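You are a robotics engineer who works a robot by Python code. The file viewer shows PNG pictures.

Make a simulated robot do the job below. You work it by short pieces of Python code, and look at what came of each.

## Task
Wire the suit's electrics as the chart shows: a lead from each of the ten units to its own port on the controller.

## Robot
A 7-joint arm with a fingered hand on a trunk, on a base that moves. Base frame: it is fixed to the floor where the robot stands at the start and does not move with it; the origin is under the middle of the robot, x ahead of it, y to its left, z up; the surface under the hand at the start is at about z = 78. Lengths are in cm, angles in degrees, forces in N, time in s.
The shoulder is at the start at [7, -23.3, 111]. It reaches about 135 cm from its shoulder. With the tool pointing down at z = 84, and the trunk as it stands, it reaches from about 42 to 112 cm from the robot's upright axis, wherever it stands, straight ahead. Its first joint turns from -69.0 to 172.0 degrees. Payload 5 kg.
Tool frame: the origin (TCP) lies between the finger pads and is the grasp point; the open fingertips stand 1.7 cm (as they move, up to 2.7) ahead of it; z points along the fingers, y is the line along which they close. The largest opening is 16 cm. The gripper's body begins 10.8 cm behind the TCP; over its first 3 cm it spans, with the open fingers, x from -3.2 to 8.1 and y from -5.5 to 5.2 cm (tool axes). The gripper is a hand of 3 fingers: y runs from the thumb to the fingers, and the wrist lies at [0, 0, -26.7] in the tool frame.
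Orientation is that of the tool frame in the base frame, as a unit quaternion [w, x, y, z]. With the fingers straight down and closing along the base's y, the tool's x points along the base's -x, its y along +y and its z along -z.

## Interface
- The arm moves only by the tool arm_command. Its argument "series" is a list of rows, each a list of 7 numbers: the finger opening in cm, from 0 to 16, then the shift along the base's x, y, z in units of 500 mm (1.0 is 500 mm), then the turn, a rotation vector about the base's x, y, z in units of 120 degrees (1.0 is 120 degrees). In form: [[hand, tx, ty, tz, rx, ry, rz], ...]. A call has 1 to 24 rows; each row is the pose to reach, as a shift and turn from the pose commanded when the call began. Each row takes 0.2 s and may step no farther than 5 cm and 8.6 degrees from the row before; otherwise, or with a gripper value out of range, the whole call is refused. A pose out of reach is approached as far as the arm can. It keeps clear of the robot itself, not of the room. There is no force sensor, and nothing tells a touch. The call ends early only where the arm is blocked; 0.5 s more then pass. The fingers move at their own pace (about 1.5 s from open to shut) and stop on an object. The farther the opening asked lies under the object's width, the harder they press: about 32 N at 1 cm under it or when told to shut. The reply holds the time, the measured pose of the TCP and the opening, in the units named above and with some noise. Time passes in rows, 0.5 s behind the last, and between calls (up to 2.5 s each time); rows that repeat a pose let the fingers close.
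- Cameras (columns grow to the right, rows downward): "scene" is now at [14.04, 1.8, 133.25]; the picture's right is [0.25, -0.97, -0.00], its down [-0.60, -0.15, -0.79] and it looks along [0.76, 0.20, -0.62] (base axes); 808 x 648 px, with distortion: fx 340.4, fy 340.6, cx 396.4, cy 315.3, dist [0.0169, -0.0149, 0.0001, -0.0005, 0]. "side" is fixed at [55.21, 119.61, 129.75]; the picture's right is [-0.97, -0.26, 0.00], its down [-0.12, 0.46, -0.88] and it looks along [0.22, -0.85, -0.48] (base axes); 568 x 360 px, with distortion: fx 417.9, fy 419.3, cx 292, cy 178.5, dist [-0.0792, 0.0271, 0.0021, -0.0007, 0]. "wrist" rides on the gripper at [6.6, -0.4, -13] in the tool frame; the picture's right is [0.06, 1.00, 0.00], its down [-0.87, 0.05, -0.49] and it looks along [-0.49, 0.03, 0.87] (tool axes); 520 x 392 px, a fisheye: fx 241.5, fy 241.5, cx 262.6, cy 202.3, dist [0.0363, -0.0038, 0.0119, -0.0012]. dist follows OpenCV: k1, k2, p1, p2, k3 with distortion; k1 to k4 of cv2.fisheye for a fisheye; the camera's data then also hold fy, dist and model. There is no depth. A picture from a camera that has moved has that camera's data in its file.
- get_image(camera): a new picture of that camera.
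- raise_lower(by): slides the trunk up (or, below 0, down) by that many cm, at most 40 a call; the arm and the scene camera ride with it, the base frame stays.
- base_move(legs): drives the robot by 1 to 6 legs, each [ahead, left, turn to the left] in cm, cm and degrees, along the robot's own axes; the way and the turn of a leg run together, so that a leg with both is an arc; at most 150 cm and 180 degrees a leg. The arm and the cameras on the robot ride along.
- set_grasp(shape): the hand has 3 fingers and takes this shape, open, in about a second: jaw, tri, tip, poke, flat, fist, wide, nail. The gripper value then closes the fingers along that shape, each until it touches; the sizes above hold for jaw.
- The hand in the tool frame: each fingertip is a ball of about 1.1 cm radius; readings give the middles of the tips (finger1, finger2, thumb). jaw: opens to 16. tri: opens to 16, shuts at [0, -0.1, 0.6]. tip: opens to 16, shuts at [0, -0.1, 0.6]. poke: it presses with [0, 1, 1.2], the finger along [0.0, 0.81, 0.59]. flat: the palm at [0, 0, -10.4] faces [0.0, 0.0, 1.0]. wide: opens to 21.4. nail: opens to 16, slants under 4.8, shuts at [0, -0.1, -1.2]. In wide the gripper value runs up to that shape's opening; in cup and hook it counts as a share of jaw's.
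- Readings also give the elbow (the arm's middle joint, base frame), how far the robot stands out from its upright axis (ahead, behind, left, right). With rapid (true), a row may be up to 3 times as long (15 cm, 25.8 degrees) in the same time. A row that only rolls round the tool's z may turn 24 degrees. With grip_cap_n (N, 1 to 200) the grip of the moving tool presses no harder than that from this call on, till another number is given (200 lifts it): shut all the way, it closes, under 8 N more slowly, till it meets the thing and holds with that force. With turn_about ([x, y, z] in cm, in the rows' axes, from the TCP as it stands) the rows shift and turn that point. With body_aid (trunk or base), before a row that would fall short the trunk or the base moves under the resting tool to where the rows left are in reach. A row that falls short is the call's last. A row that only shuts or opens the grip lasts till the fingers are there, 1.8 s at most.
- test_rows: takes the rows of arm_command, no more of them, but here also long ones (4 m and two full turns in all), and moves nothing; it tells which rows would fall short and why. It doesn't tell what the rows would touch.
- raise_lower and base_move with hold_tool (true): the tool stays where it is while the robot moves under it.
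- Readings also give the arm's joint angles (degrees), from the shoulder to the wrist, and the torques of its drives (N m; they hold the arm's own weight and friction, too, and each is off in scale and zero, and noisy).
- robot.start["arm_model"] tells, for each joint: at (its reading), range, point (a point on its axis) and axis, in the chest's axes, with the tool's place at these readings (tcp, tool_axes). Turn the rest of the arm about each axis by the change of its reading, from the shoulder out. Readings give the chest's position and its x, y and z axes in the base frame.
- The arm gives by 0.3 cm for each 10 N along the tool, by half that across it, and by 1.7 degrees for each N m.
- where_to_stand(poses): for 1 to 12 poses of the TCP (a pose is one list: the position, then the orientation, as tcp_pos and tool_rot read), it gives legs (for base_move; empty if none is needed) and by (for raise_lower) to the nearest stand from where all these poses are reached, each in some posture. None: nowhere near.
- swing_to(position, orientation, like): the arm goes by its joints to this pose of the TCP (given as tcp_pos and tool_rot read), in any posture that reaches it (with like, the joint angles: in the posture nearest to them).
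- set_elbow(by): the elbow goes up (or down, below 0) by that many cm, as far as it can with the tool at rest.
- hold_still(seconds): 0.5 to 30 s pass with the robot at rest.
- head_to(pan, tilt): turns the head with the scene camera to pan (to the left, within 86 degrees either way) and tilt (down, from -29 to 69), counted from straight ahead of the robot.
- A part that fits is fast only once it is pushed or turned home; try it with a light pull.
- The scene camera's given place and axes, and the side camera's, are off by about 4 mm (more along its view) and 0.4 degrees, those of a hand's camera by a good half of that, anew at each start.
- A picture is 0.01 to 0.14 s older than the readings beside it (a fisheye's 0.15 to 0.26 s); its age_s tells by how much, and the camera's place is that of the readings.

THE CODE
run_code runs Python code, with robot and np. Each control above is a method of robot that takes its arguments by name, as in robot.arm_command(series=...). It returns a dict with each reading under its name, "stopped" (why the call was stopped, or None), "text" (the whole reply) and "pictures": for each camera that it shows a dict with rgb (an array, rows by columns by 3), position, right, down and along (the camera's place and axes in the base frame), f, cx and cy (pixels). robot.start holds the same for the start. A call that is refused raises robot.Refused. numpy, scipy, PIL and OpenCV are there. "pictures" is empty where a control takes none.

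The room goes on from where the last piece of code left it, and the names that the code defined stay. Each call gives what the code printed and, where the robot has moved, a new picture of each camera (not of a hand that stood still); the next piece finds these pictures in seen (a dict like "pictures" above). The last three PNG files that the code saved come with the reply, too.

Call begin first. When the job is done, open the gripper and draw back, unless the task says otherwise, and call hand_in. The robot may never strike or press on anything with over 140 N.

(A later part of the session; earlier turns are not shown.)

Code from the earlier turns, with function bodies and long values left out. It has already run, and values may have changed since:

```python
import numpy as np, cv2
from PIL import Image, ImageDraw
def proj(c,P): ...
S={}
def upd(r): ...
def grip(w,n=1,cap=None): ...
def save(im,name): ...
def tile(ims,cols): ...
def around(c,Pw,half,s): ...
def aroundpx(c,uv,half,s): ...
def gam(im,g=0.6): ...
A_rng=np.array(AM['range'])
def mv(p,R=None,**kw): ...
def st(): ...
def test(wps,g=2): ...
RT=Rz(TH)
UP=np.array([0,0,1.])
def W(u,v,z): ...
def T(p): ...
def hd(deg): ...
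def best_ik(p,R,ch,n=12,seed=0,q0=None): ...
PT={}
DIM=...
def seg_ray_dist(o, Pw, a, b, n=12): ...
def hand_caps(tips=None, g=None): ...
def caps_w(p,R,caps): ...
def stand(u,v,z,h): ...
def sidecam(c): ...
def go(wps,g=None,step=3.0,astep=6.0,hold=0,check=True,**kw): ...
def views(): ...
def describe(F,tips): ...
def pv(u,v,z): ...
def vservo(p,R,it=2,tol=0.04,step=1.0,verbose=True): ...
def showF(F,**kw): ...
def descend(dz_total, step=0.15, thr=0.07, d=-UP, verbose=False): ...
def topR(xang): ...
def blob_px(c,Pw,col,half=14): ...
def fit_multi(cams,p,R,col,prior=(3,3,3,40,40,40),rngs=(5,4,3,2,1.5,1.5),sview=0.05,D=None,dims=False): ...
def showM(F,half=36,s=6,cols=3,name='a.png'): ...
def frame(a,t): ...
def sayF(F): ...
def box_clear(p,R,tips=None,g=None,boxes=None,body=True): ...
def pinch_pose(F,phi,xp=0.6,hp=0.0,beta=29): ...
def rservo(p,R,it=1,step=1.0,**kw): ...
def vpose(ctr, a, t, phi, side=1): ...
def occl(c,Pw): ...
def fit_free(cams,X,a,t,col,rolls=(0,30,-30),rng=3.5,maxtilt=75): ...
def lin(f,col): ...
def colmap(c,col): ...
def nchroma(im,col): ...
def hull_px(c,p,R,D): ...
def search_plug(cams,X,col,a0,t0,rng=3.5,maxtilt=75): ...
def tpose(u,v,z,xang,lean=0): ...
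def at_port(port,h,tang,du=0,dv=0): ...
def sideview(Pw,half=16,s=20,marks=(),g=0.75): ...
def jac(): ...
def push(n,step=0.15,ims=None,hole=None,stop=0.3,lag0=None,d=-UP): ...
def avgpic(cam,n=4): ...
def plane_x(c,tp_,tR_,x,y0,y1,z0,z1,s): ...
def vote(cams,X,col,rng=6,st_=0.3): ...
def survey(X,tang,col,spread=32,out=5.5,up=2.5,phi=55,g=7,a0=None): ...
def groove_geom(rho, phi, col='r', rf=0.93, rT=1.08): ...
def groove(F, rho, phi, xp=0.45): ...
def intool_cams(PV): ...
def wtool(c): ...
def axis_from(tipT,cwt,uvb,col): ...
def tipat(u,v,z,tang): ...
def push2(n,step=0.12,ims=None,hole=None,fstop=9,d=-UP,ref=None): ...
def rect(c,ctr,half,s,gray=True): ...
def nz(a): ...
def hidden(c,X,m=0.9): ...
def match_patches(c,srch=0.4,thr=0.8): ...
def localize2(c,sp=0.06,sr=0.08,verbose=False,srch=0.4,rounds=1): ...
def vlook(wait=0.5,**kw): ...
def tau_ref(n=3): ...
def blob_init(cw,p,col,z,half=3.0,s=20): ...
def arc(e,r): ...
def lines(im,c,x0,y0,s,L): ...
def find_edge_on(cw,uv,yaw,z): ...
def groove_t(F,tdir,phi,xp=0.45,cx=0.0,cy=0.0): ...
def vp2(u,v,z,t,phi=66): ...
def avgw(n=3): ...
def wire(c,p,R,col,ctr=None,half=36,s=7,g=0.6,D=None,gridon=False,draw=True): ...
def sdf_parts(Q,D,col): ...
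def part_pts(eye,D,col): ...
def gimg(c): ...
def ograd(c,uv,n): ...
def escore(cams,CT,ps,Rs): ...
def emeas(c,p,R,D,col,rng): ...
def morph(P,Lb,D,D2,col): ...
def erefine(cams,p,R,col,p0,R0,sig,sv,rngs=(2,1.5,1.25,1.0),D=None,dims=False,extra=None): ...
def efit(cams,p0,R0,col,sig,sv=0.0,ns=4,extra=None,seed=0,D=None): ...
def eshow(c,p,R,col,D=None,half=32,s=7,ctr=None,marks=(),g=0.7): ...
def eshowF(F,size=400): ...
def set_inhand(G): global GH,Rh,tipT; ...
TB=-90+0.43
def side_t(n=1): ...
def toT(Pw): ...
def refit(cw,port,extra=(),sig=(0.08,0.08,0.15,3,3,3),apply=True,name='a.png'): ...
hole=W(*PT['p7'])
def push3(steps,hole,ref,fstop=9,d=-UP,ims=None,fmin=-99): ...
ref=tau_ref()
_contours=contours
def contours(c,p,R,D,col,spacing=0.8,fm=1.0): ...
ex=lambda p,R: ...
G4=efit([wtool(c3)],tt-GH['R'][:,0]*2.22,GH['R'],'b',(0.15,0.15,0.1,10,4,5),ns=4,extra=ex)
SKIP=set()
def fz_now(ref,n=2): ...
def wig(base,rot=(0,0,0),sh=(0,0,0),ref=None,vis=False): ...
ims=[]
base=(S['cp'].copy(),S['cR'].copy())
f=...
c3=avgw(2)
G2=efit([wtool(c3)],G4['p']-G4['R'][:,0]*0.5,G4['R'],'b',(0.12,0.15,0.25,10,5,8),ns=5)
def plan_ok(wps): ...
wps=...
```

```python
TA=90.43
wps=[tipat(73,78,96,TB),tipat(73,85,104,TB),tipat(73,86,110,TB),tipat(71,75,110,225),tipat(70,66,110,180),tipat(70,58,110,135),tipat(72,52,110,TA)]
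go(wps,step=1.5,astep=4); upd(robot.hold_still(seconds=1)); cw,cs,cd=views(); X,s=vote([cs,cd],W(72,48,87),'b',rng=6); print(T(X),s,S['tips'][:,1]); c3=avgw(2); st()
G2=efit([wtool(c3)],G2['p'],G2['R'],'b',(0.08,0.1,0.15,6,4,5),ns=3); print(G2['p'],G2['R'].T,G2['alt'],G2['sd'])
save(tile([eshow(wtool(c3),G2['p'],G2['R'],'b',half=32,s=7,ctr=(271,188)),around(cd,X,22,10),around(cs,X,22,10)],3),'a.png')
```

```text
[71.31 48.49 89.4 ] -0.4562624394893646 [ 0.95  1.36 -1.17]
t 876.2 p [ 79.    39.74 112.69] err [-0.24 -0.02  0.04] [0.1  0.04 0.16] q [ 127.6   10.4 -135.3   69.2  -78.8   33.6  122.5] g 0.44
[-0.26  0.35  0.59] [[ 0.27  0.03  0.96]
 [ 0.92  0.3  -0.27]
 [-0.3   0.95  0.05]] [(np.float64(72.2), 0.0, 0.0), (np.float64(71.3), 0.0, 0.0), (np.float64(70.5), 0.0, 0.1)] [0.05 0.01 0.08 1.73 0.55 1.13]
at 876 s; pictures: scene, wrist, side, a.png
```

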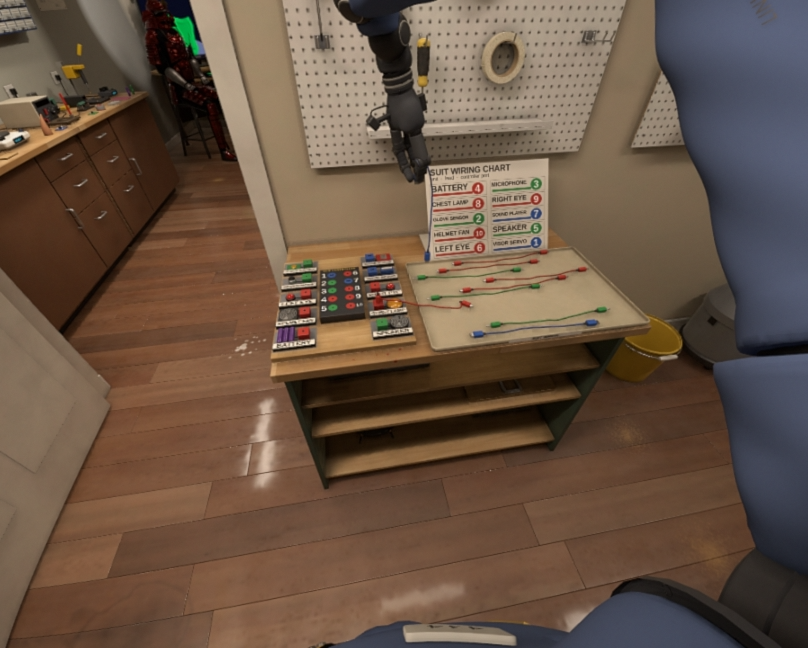

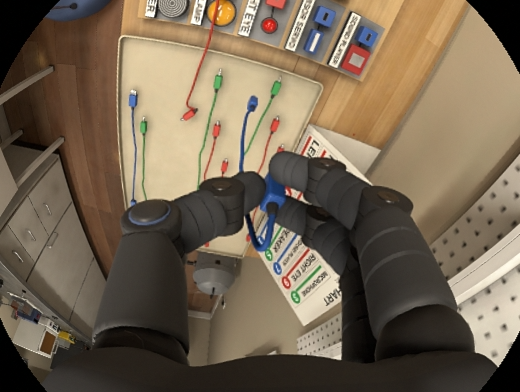

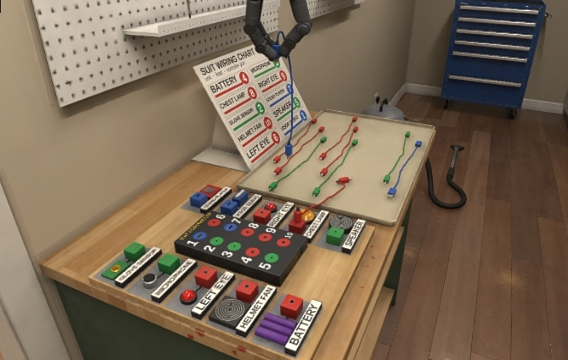

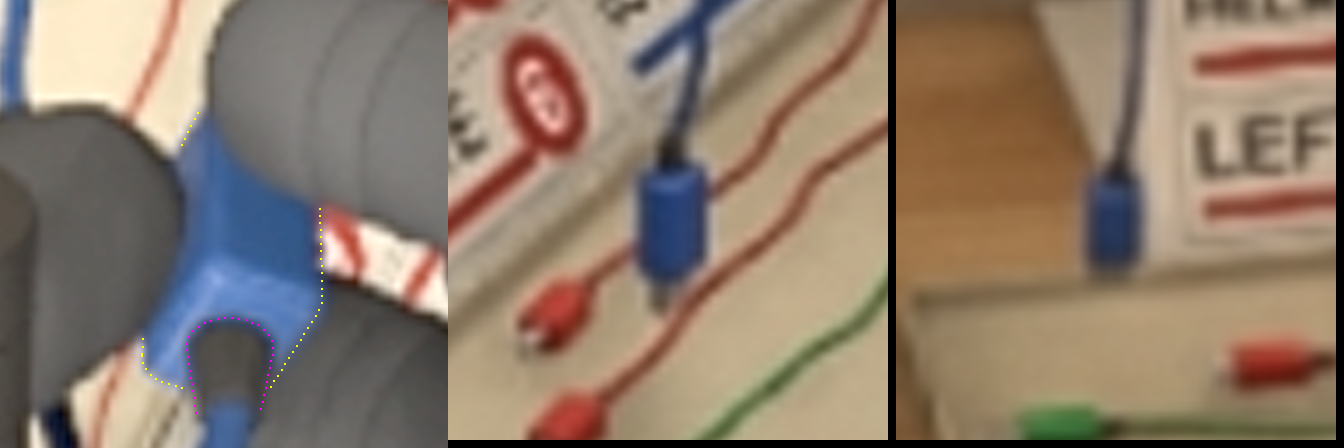

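```python
src=r'''
def inner_edges(c,p,R,D,col,spacing,fm):
    eye=R.T@(c['position']-p); h=np.array([D['L'],D['w'],D['h']])/2; r=D['rad']; px=np.linalg.norm(eye)/c['f']; P=[];N=[]
    for ax in range(3):
        i,j=[k for k in range(3) if k!=ax]
        for si in(-1,1):
            for sj in(-1,1):
                m=np.zeros(3); m[i]=si*(h[i]-0.3*r); m[j]=sj*(h[j]-0.3*r); v=(eye-m)/np.linalg.norm(eye-m)
                if si*v[i]<0.3 or sj*v[j]<0.3: continue
                e=np.eye(3)[ax]; uv=proj(c,p+np.array([m-e*(h[ax]-r),m+e*(h[ax]-r)])@R.T); d=uv[1]-uv[0]; n=max(2,int(np.linalg.norm(d)/spacing/1.5)); d/=np.linalg.norm(d)+1e-9
                P.append(m+np.linspace(-1,1,n)[:,None]*e*(h[ax]-r)); N.append(np.tile([d[1],-d[0]],(n,1)))
    if not P: return np.zeros((0,3)),np.zeros((0,2))
    P=np.concatenate(P); N=np.concatenate(N); dv=eye-P; dv/=np.linalg.norm(dv,axis=1)[:,None]; sd=sdf_parts(P[:,None]+dv[:,None]*np.arange(0.1,3,0.12)[None,:,None],D,col); ok=sd[2].min(1)>1.5*px
    if 'tp' in c:
        for a,b,rr in caps_w(c['tp'],c['tR'],hand_caps(c['tips'])): ok&=seg_ray_dist(c['position'],p+P@R.T,a,b,8)>rr+fm*px
    return P[ok],N[ok]
def contours(c,p,R,D,col,spacing=0.8,fm=1.0):
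    P,N,Lb=_contours(c,p,R,D,col,spacing,fm)
    if 3 not in SKIP:
        P2,N2=inner_edges(c,p,R,D,col,spacing,fm); P=np.r_[P,P2]; N=np.r_[N,N2]; Lb=np.r_[Lb,np.full(len(P2),3)].astype(int)
    if 1 in SKIP: k=Lb!=1; P,N,Lb=P[k],N[k],Lb[k]
    if 'floor' in c and len(P):
        k=(p+P@R.T-c['floor'][0])@c['floor'][1]>0.08; P,N,Lb=P[k],N[k],Lb[k]
    return P,N,Lb
WL=np.array([1,2.0,1.0,1.0])
def eshow(c,p,R,col,D=None,half=32,s=7,ctr=None,marks=(),g=0.7):
    D=D or DIM[col]; u0=np.array(ctr,float) if ctr is not None else proj(c,p+R[:,0]*0.1)[0]
    a=aroundpx(c,u0,half,s).astype(np.float32); im=Image.fromarray(gam(np.clip(a*255/max(np.percentile(a.max(2),97),90),0,255),g)); d=ImageDraw.Draw(im)
    P,N,Lb=contours(c,p,R,D,col,spacing=max(0.5,7/s))
    if len(P):
        for (x,y),l in zip((proj(c,p+P@R.T)-u0+half)*s-0.5,Lb): d.rectangle([x-.5,y-.5,x+.5,y+.5],fill=[(255,255,0),(0,255,255),(255,0,255),(255,160,0)][l])
    for m in marks:
        x,y=(proj(c,m)[0]-u0+half)*s-.5; d.line([x-5,y,x+5,y],fill=(0,255,0)); d.line([x,y-5,x,y+5],fill=(0,255,0))
    return im
'''
open('lib16.py','w').write(src); exec(src)
DIM['b'].update(b0=0.35,b1=0.25)
G2=efit([wtool(c3)],G2['p'],G2['R'],'b',(0.08,0.1,0.15,10,4,5),ns=4); print(G2['p'],G2['R'].T,G2['alt'],G2['sd']); set_inhand(G2)
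go([tipat(72,51,100.5,TA),tipat(72,57,97,TA),tipat(72.5,65,92,TA),at_port('p7',2.5,TA)],step=1.2)
cw=vservo(*at_port('p7',1.5,TA),it=1); print(S['tips'][:,1])
G=refit(cw,'p7',sig=(0.1,0.1,0.15,6,4,4)); print(G['R'].T)
```

```text
[-0.26  0.34  0.58] [[ 0.26  0.03  0.97]
 [ 0.91  0.33 -0.25]
 [-0.32  0.94  0.06]] [(np.float64(73.8), 0.0, 0.0), (np.float64(73.8), 0.0, 0.1), (np.float64(73.8), 0.0, 0.1), (np.float64(73.8), 0.0, 0.0)] [0.05 0.01 0.08 2.   0.55 1.17]
 tipT [0.31 0.4  2.72] axis [0.26 0.03 0.97] t [ 0.91  0.33 -0.25]
  vservo [-0.04 -0.22  0.07] [-0.6  -0.23 -0.16] 58
  vservo [-0.04  0.02 -0.04] [-0.58 -0.18 -0.17] 57
[ 0.95  1.36 -1.17]
 fit [-0.22  0.35  0.53] [0.28 0.03 0.96] [101, 29] rms 0.22 [0.05 0.01 0.08 1.81 0.54 1.12] [(np.float64(92.0), 0.0, 0.0), (np.float64(92.0), 0.0, 0.1)] dv [-0.   -0.01 -0.  ]
 tipT [0.4  0.41 2.67] axis [0.28 0.03 0.96] t [ 0.91  0.32 -0.27]
[[ 0.28  0.03  0.96]
 [ 0.91  0.32 -0.27]
 [-0.32  0.95  0.06]]
at 886 s; pictures: scene, wrist, side, a.png
```

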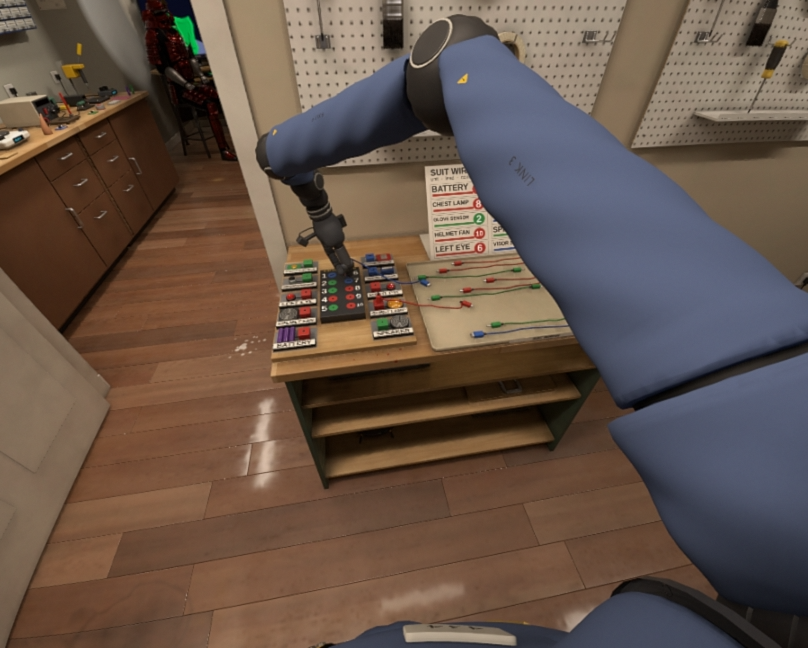

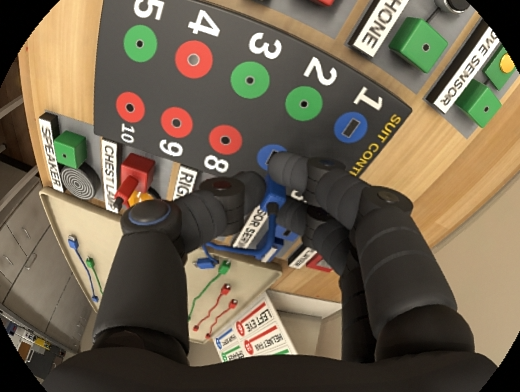

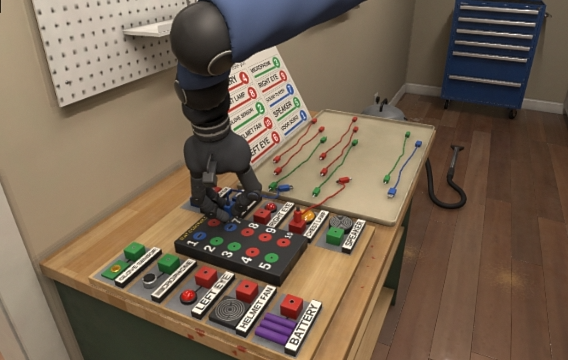

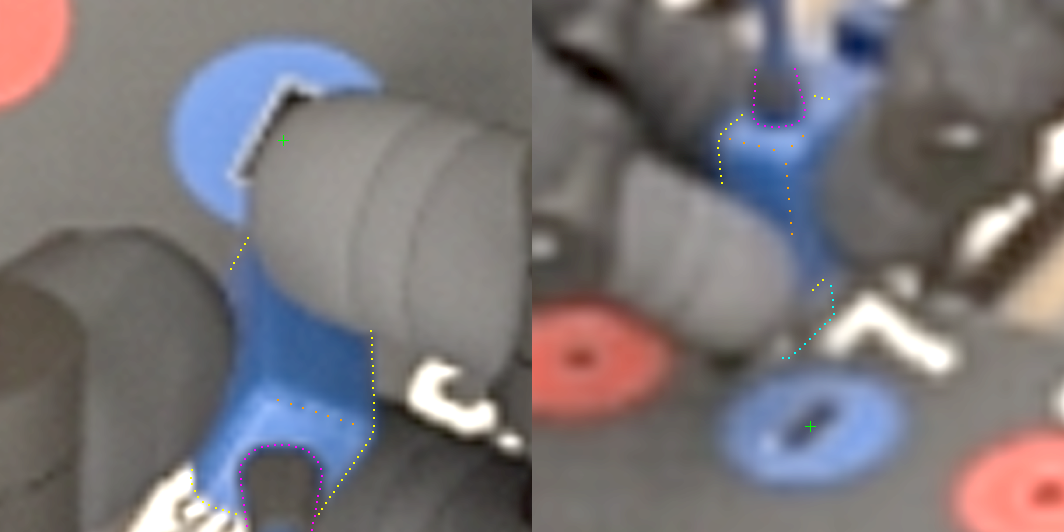

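```python
cw=vservo(*at_port('p7',0.3,TA),it=2,tol=0.03)
ref=tau_ref(); ims=[aroundpx(cw,(271,180),30,5)]
o=push3([0.2,0.15,0.15,0.15,0.15,0.15,0.15],hole,ref,fstop=6,ims=ims); ims.append(sideview(hole+UP,half=15,s=10,g=1)); save(gam(tile(ims[-8:],4),0.6),'a.png')
```

```text
vservo [-0.01 -0.04 -0.05] [-0.44 -0.21  0.17] 56
  vservo [ 0.06  0.01 -0.02] [-0.43 -0.18  0.17] 53
  vservo [ 0.01  0.02 -0.  ] [-0.43 -0.16  0.16] 54
  tip-hole [0.01 0.05 0.13] lag [0.03 0.04 0.03] Fz -0.5 [ 0.95  1.36 -1.17] 54
  tip-hole [-0.01 -0.01 -0.07] lag [ 0.02 -0.01 -0.02] Fz 0.4 [ 0.9   1.36 -1.17] 54
  tip-hole [-0.04  0.05 -0.18] lag [-0.02  0.05  0.02] Fz 1.3 [ 0.87  1.35 -1.17] 55
  tip-hole [-0.03  0.04 -0.27] lag [-0.01  0.03  0.08] Fz 3.7 [ 0.87  1.35 -1.17] 55
  tip-hole [-0.02  0.02 -0.31] lag [0.   0.02 0.18] Fz 4.4 [ 0.87  1.35 -1.17] 55
  tip-hole [-0.01  0.   -0.41] lag [0.01 0.   0.24] Fz 4.8 [ 0.87  1.35 -1.17] 56
  tip-hole [-0.06 -0.   -0.47] lag [-0.04 -0.    0.33] Fz 6.4 [ 0.87  1.46 -1.17] 55
at 898 s; pictures: scene, wrist, side, a.png
```

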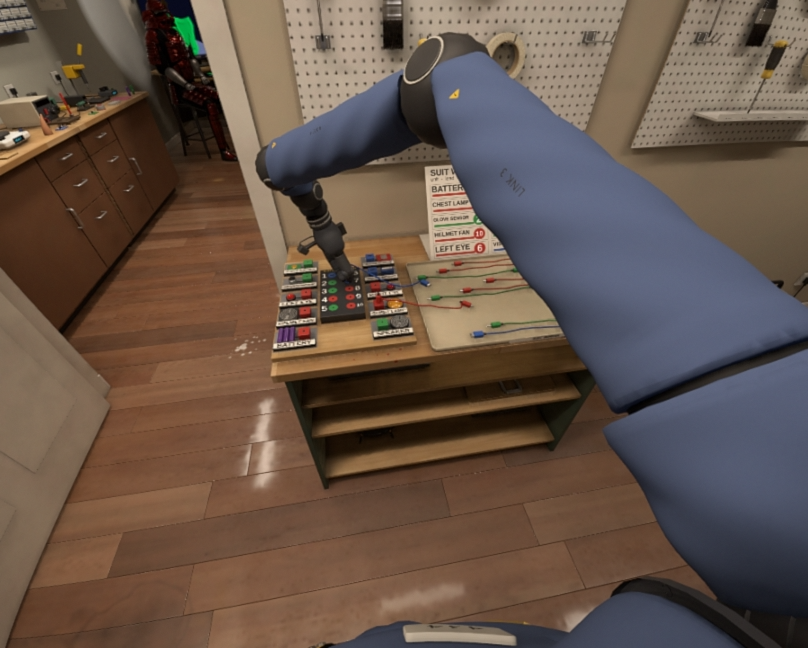

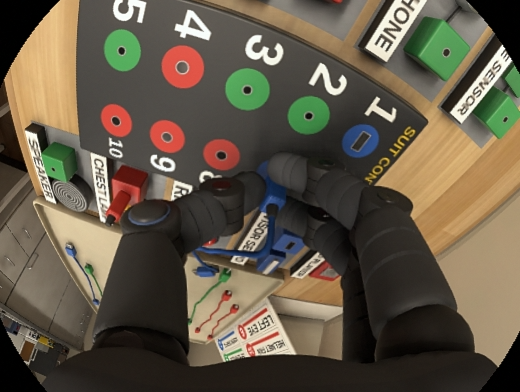

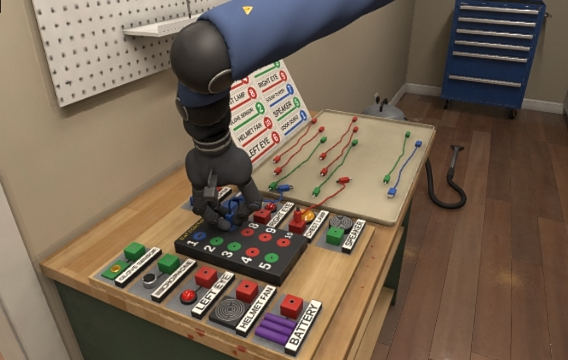

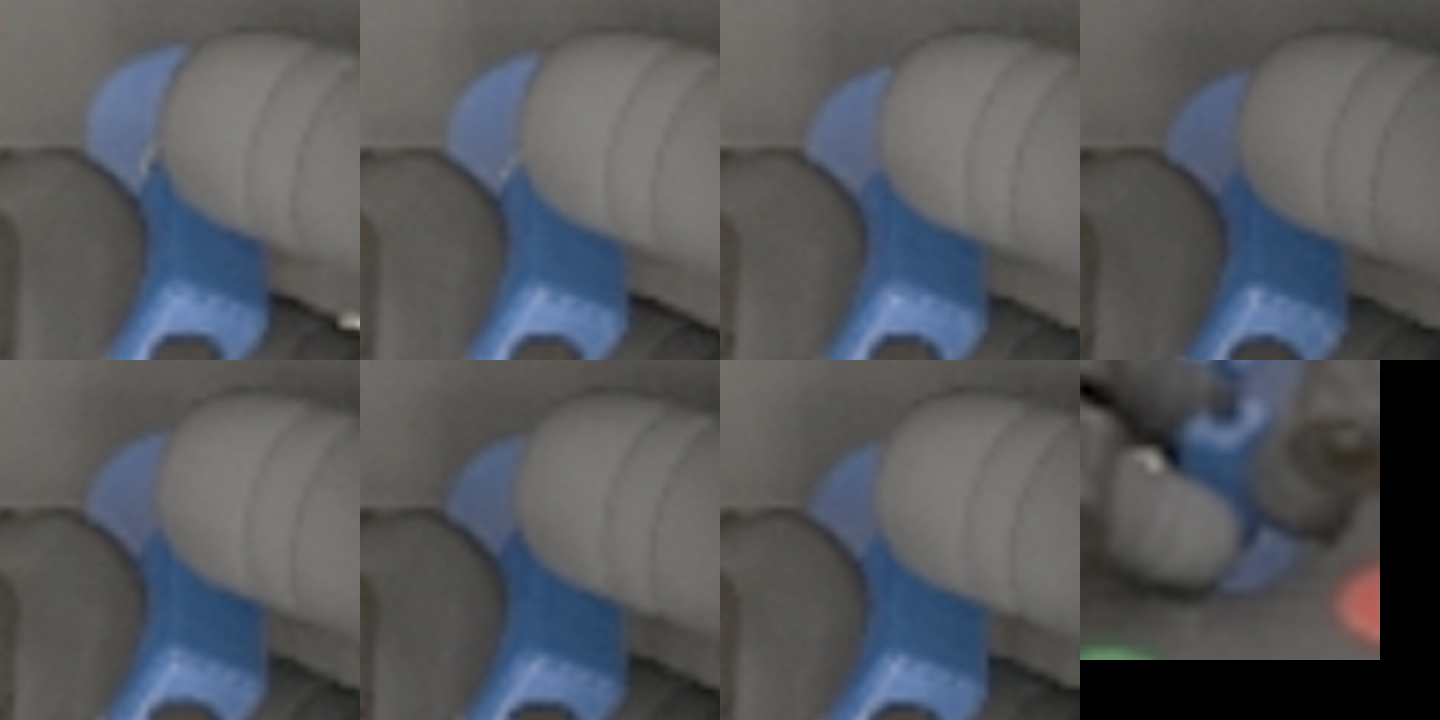

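```python
ims=[]
o=push3([0.15,0.15],hole,ref,fstop=9,ims=ims)
o=push3([0.25,0.2,0.15,0.1,0.1],hole,ref,fstop=20,d=UP,fmin=-1.8,ims=ims); save(gam(tile(ims,4),0.6),'a.png')
```

```text
tip-hole [-0.03  0.01 -0.54] lag [-0.01  0.01  0.41] Fz 8.4 [ 0.87  1.46 -1.17] 54
  tip-hole [-0.03  0.01 -0.55] lag [-0.02  0.    0.54] Fz 12.0 [ 0.87  1.46 -1.17] 55
  tip-hole [-0.05  0.01 -0.54] lag [-0.03  0.    0.31] Fz 7.2 [ 0.87  1.46 -1.17] 54
  tip-hole [-0.07  0.01 -0.51] lag [-0.05  0.    0.14] Fz 3.6 [ 0.87  1.46 -1.17] 54
  tip-hole [-0.06 -0.   -0.5 ] lag [-0.04 -0.01 -0.  ] Fz 0.2 [ 0.87  1.46 -1.17] 54
  tip-hole [-0.06 -0.02 -0.48] lag [-0.03 -0.03 -0.08] Fz -1.8 [ 0.87  1.46 -1.17] 55
at 903 s; pictures: scene, wrist, side, a.png
```

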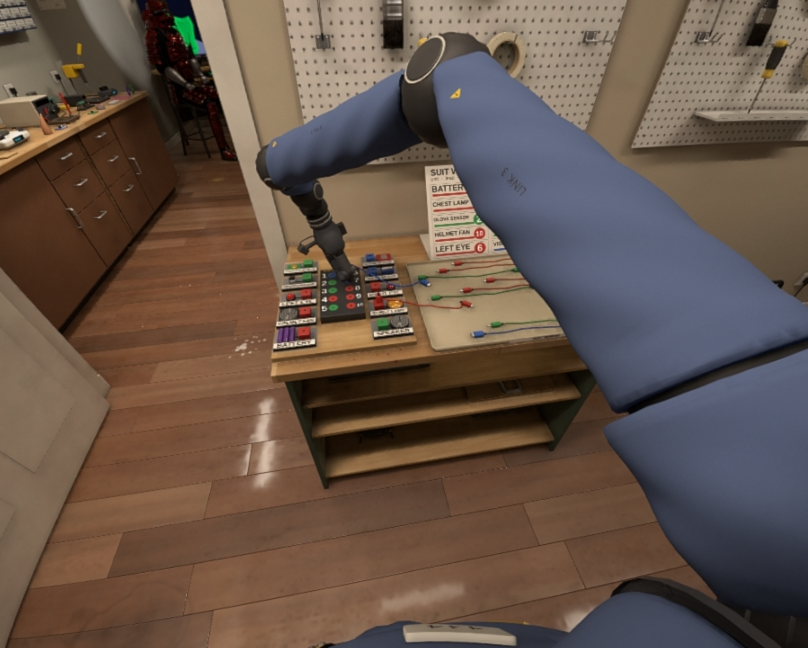

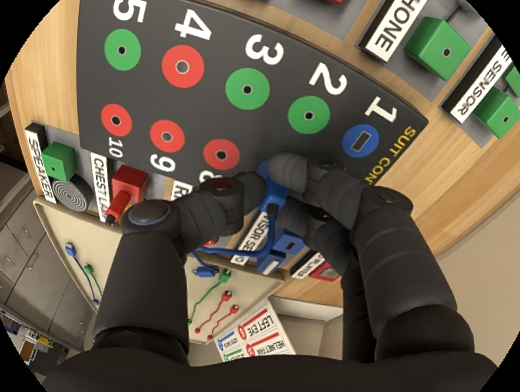

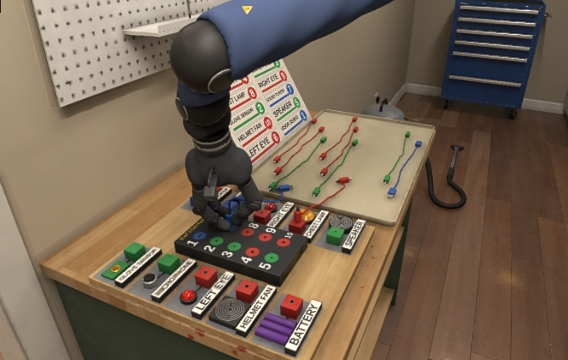

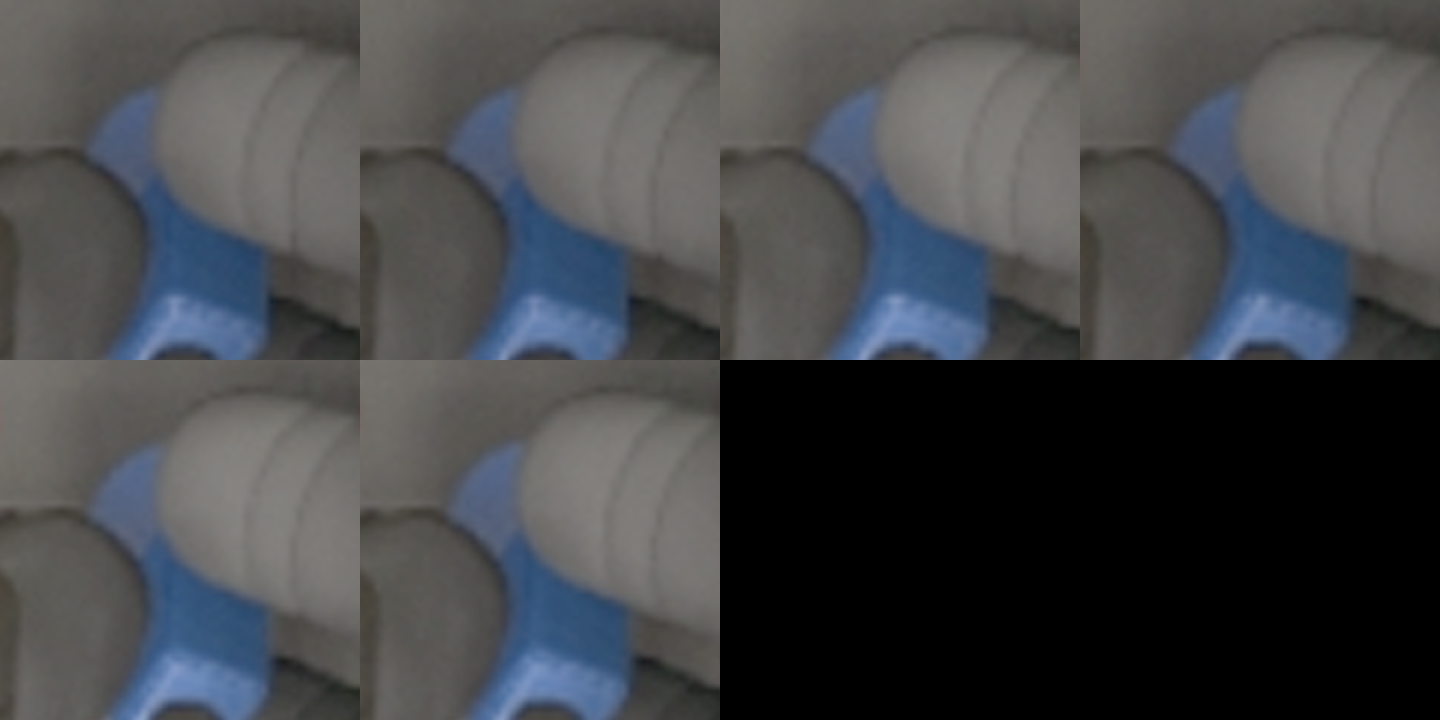

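```python
mv(S['cp']-UP*0.1); grip(1.3,1,cap=5); grip(2.0,2); mv(S['cp']+UP*0.6); cw=vlook()
Rw=frame(-UP,hd(0.43)); pw=hole+UP*(2.22-0.5)
cwf=dict(cw); cwf['floor']=(hole,UP); cd=sidecam(avgpic('side',3)[0]); cd['floor']=(hole,UP); cd['tp'],cd['tR'],cd['tips']=cw['tp'],cw['tR'],cw['tips']
SKIP={1}; ex=lambda p,R:np.r_[(p+R[:,0]*1.7-hole)[:2]/0.04]
Fp=efit([cwf,cd],pw,Rw,'b',(0.15,0.15,0.25,4,4,4),sv=[0,0.04],ns=3,extra=ex); SKIP=set()
print('depth',2.22-(Fp['p'][2]-hole[2]),T(Fp['R'].T),Fp['alt'],Fp['sd']); save(tile(eshowF(Fp,450),2),'a.png')
```

```text
depth 0.40807470787237454 [[ 0.03  0.06 -1.  ]
 [-0.02  1.    0.06]
 [ 1.    0.02  0.03]] [(np.float64(152.0), 0.0, 0.0), (np.float64(152.0), 0.0, 0.0), (np.float64(152.0), 0.0, 0.0)] [0.01 0.04 0.05 0.85 0.34 0.7 ]
at 907 s; pictures: scene, wrist, side, a.png
```

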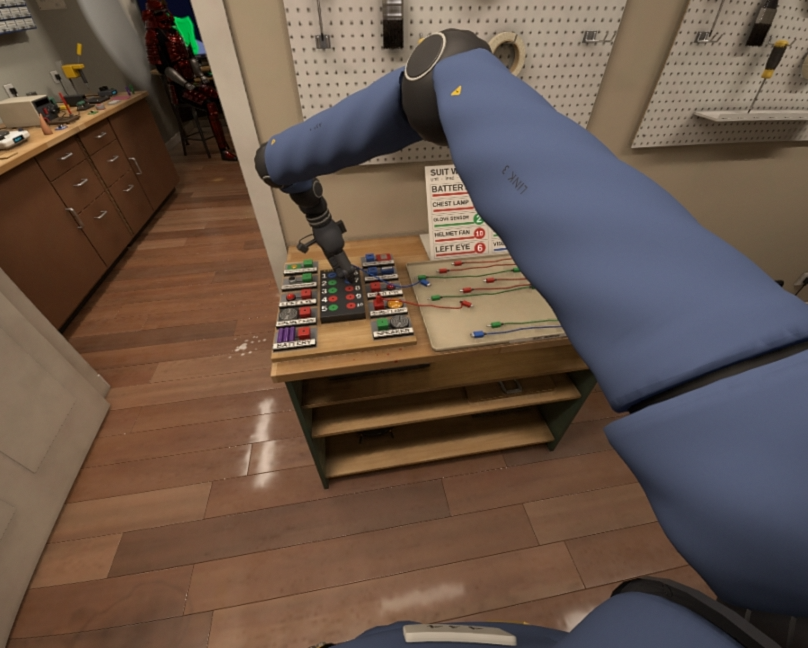

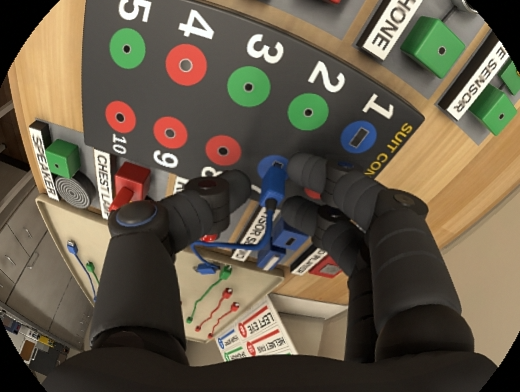

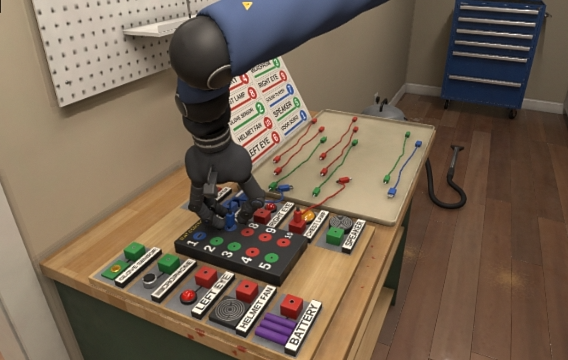

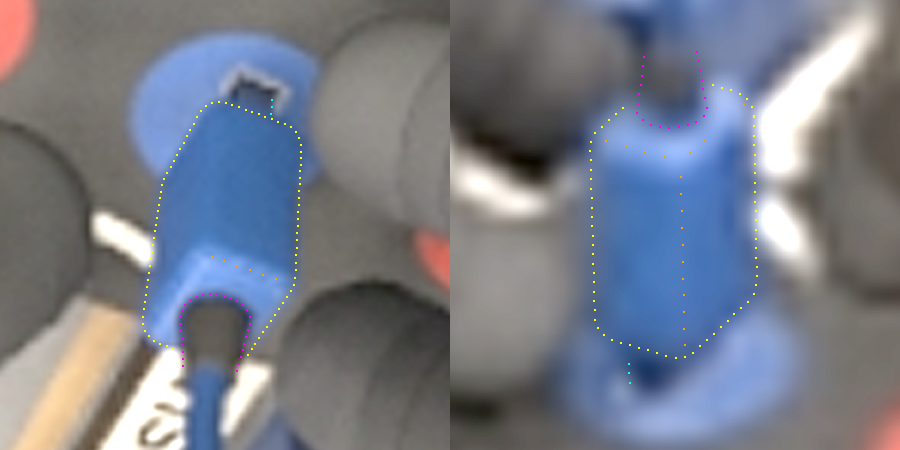

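```python
p,R=groove_t(Fp,hd(90.4),76,xp=0.5,cx=0.0,cy=0.1); print(test([(p+S['off'],R)])[:100],box_clear(p,R,g=2.2,boxes=['ctl']))
cw=vservo(p,R,it=2,tol=0.04)
grip(1.4,1,cap=6); grip(0.9); grip(0.3,2); grip(0.3,1,cap=16); cw=vlook(); print(S['tips'])
tipT=toT(Fp['p']+Fp['R'][:,0]*2.22); S['off']=S['cp']-S['vp']
ref=tau_ref(); ims=[aroundpx(cw,(271,180),30,5)]
o=push3([0.2,0.2,0.2,0.15,0.15,0.15,0.15,0.15,0.15],hole,ref,fstop=15,ims=ims); save(gam(tile(ims[-10:],5),0.6),'a.png')
```

```text
every row is in reach
fingertips at the last pose, as now bent (base frame): [[85.8, 59.6, 84.4], [8 {'ctl': 1.04}
  vservo [-0.    0.06  0.1 ] [-0.48  0.05 -0.13] 48
  vservo [ 0.01 -0.09 -0.04] [-0.49  0.04 -0.14] 48
  vservo [0.08 0.07 0.05] [-0.48  0.04 -0.14] 48
[[ 1.52  1.49  0.51]
 [-1.48  1.27  0.45]
 [-0.07 -1.31  0.44]]
  tip-hole [ 0.04  0.03 -0.45] lag [ 0.04 -0.02  0.16] Fz 3.1 [ 1.48  1.27 -1.17] 45
  tip-hole [ 0.06  0.09 -0.48] lag [0.06 0.04 0.33] Fz 5.8 [ 1.48  1.09 -1.14] 46
  tip-hole [ 0.11  0.09 -0.53] lag [0.11 0.04 0.47] Fz 9.4 [ 1.48  1.09 -1.16] 45
  tip-hole [ 0.07  0.13 -0.58] lag [0.07 0.07 0.57] Fz 11.4 [ 1.48  1.09 -1.16] 46
  tip-hole [ 0.13  0.14 -0.65] lag [0.12 0.09 0.66] Fz 12.5 [ 1.48  0.93 -1.16] 43
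  tip-hole [ 0.1   0.15 -0.72] lag [0.09 0.09 0.73] Fz 14.0 [ 1.48  0.93 -1.16] 46
  tip-hole [ 0.14  0.14 -0.75] lag [0.13 0.08 0.85] Fz 15.4 [ 1.48  0.93 -1.16] 46
at 923 s; pictures: scene, wrist, side, a.png
```

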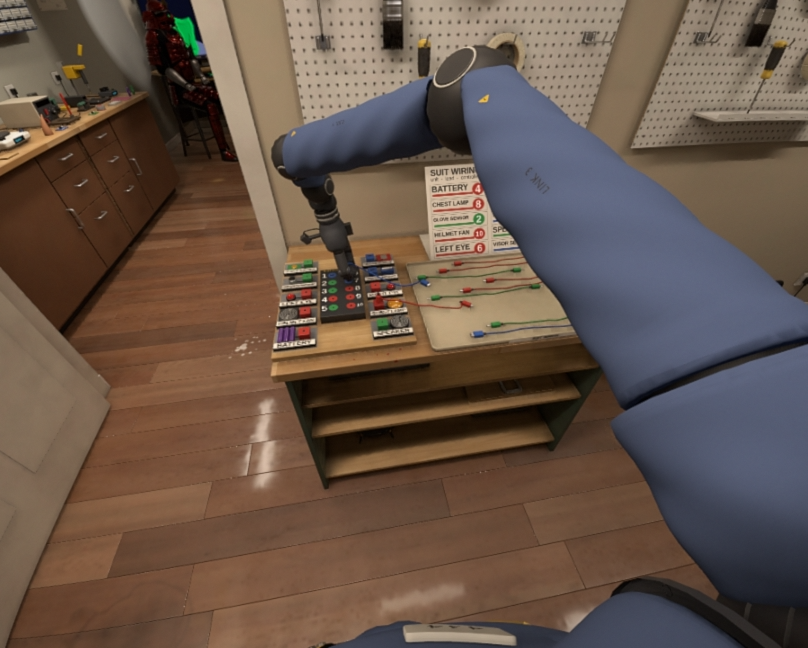

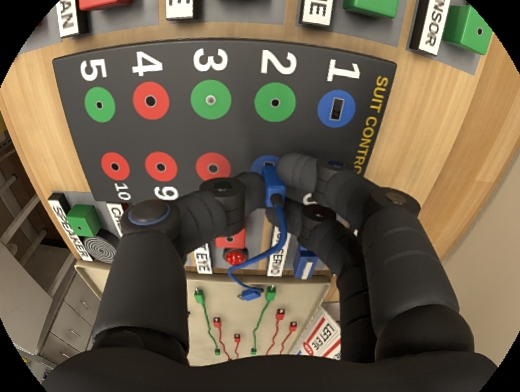

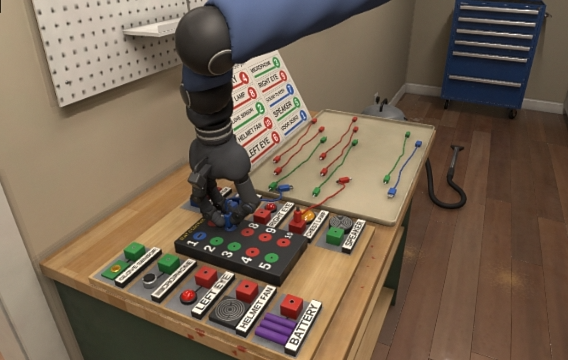

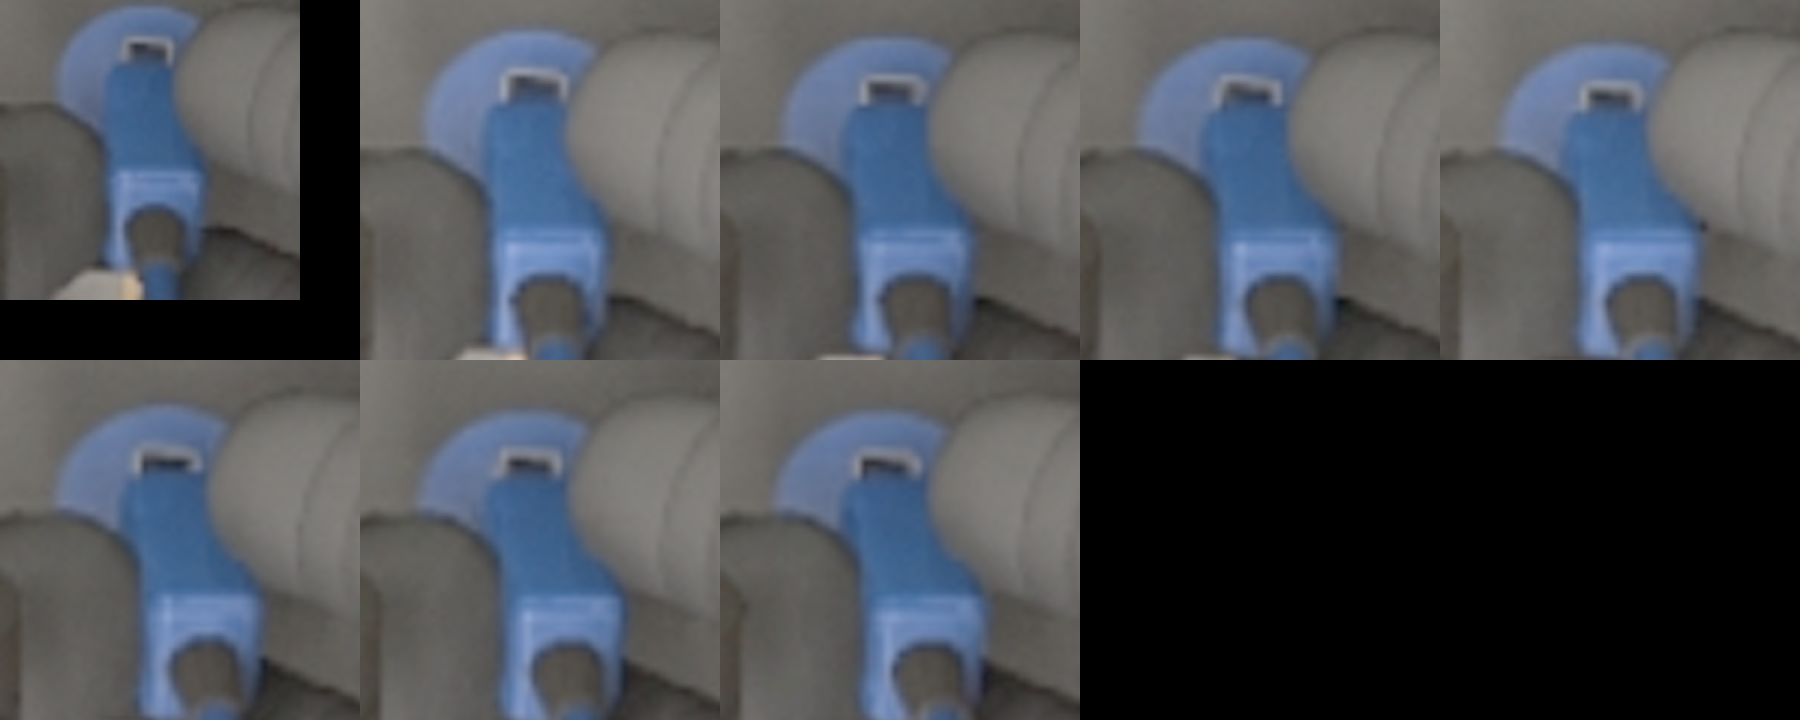

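```python
def plugfit(port,col,depth,R0=None,cw=None,side=True,sig=(0.15,0.15,0.25,4,4,4),show=True):
    global SKIP
    hole=W(*PT[port]); D=DIM[col]; Lt=D['L']/2+D['tip']; cw=dict(cw if cw is not None else vlook()); cw['floor']=(hole,UP); cams=[cw]
    if side:
        cd=sidecam(avgpic('side',2)[0]); cd['floor']=(hole,UP); cd['tp'],cd['tR'],cd['tips']=cw['tp'],cw['tR'],cw['tips']; cams.append(cd)
    SKIP={1}; ex=lambda p,R:(p+R[:,0]*((p[2]-hole[2])/-R[2,0])-hole)[:2]/0.04
    try: Fp=efit(cams,hole+UP*(Lt-depth),R0 if R0 is not None else frame(-UP,hd(0.43)),col,sig,sv=[0,0.04][:len(cams)],ns=2,extra=ex)
    finally: SKIP=set()
    Fp['depth']=Lt-(Fp['p'][2]-hole[2]); print('  depth %.2f'%Fp['depth'],'axis',T(Fp['R'][:,0]),'n',T(Fp['R'][:,2]),Fp['n'],'sdz %.2f'%Fp['sd'][2])
    return Fp
Fp=plugfit('p7','b',0.6,cw=S['cw']); ims=eshowF(Fp,300)
for sh in [(-0.12,-0.04,0),(-0.12,-0.04,0),(-0.1,0,0)]:
    mv(S['cp']+RT@np.array(sh)); o=push3([0],hole,ref,fstop=99); Fp=plugfit('p7','b',Fp['depth'],cw=S['cw']); ims+=eshowF(Fp,300)
save(tile(ims,4),'a.png')
```

```text
depth 0.43 axis [-0.1  -0.02 -0.99] n [ 0.99  0.04 -0.1 ] [112, 27] sdz 0.05
  tip-hole [ 0.04  0.2  -0.9 ] lag [0.14 0.18 0.71] Fz 15.2 [ 1.5   0.92 -1.16] 42
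  depth 0.46 axis [-0.07 -0.04 -1.  ] n [ 0.99  0.08 -0.07] [112, 26] sdz 0.05
  tip-hole [-0.04  0.2  -0.9 ] lag [0.19 0.21 0.7 ] Fz 15.4 [ 1.5   0.92 -1.16] 46
  depth 0.46 axis [-0.03 -0.03 -1.  ] n [ 1.    0.07 -0.03] [111, 22] sdz 0.06
  tip-hole [-0.08  0.17 -0.96] lag [0.24 0.18 0.64] Fz 14.5 [ 1.5   0.92 -1.16] 46
  depth 0.54 axis [-0.02 -0.02 -1.  ] n [ 1.    0.06 -0.02] [108, 23] sdz 0.05
at 927 s; pictures: scene, wrist, side, a.png
```

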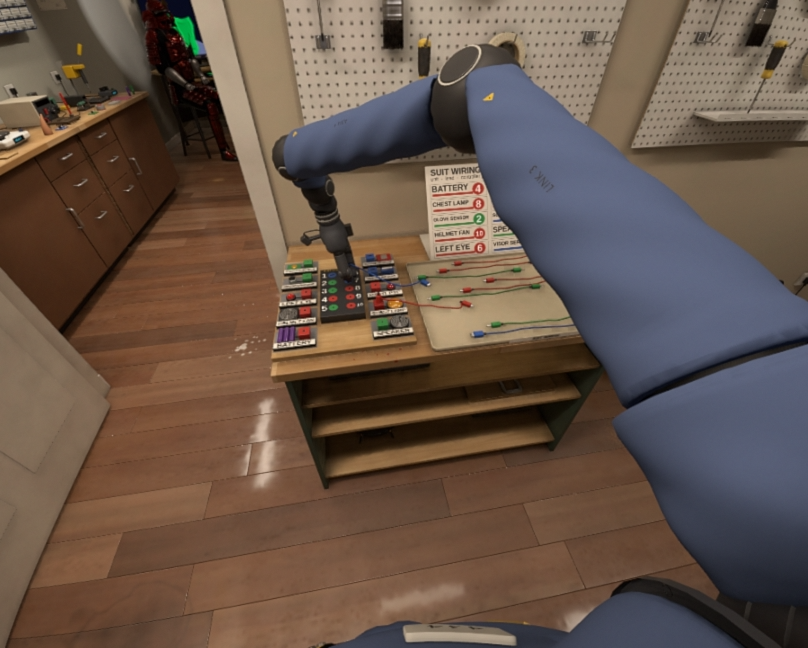

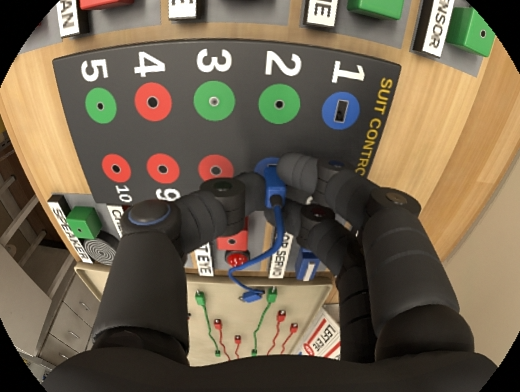

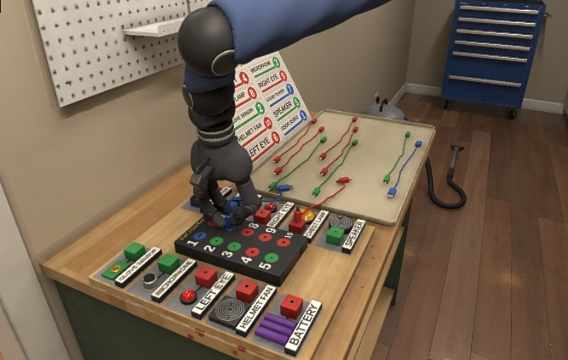

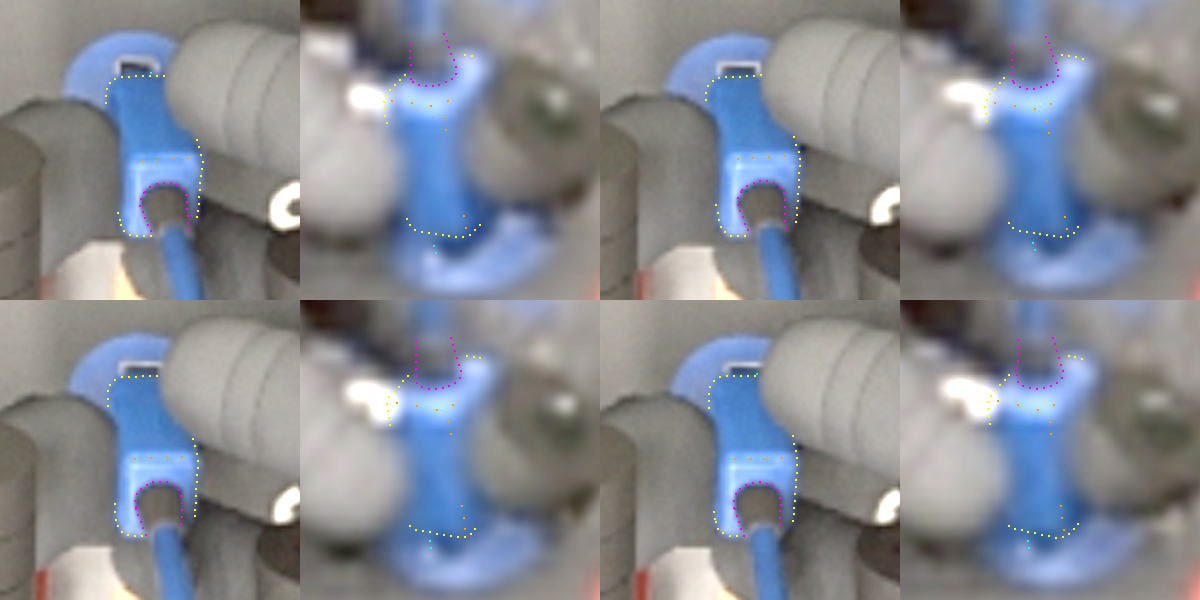

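```python
tipT=toT(hole-UP*0.55); base=(S['cp'].copy(),S['cR'].copy()); ims=[]
for rot,sh in [((0,0,-3),(0,0,0)),((0,0,-3),(0,-0.12,0)),((0,0,-3),(0,-0.24,0)),((0,0,-5),(-0.1,-0.2,0)),((0,0,-3),(0.08,-0.2,0)),((0,0,-3),(0,-0.35,0)),((0,0,-3),(0,-0.15,0))]:
    f=wig(base,rot,sh,ref,True); ims.append(aroundpx(S['cw'],(271,176),30,6))
    if f<6: break
save(gam(tile(ims,4),0.6),'a.png')
```

```text
rot (0, 0, -3) sh (0, 0, 0) Fz 10.9 1.39 0.92 [-0.03  0.01 -0.67]
  rot (0, 0, -3) sh (0, -0.12, 0) Fz 12.8 1.39 0.92 [-0.01 -0.05 -0.69]
  rot (0, 0, -3) sh (0, -0.24, 0) Fz 10.6 1.39 0.92 [-0.01 -0.08 -0.71]
  rot (0, 0, -5) sh (-0.1, -0.2, 0) Fz 9.9 1.39 1.0 [-0.07 -0.11 -0.71]
  rot (0, 0, -3) sh (0.08, -0.2, 0) Fz 10.4 1.39 1.0 [-0.01 -0.13 -0.75]
  rot (0, 0, -3) sh (0, -0.35, 0) Fz 10.1 1.39 1.0 [ 0.   -0.17 -0.76]
  rot (0, 0, -3) sh (0, -0.15, 0) Fz 10.7 1.45 1.0 [-0.08 -0.09 -0.74]
at 938 s; pictures: scene, wrist, side, a.png
```

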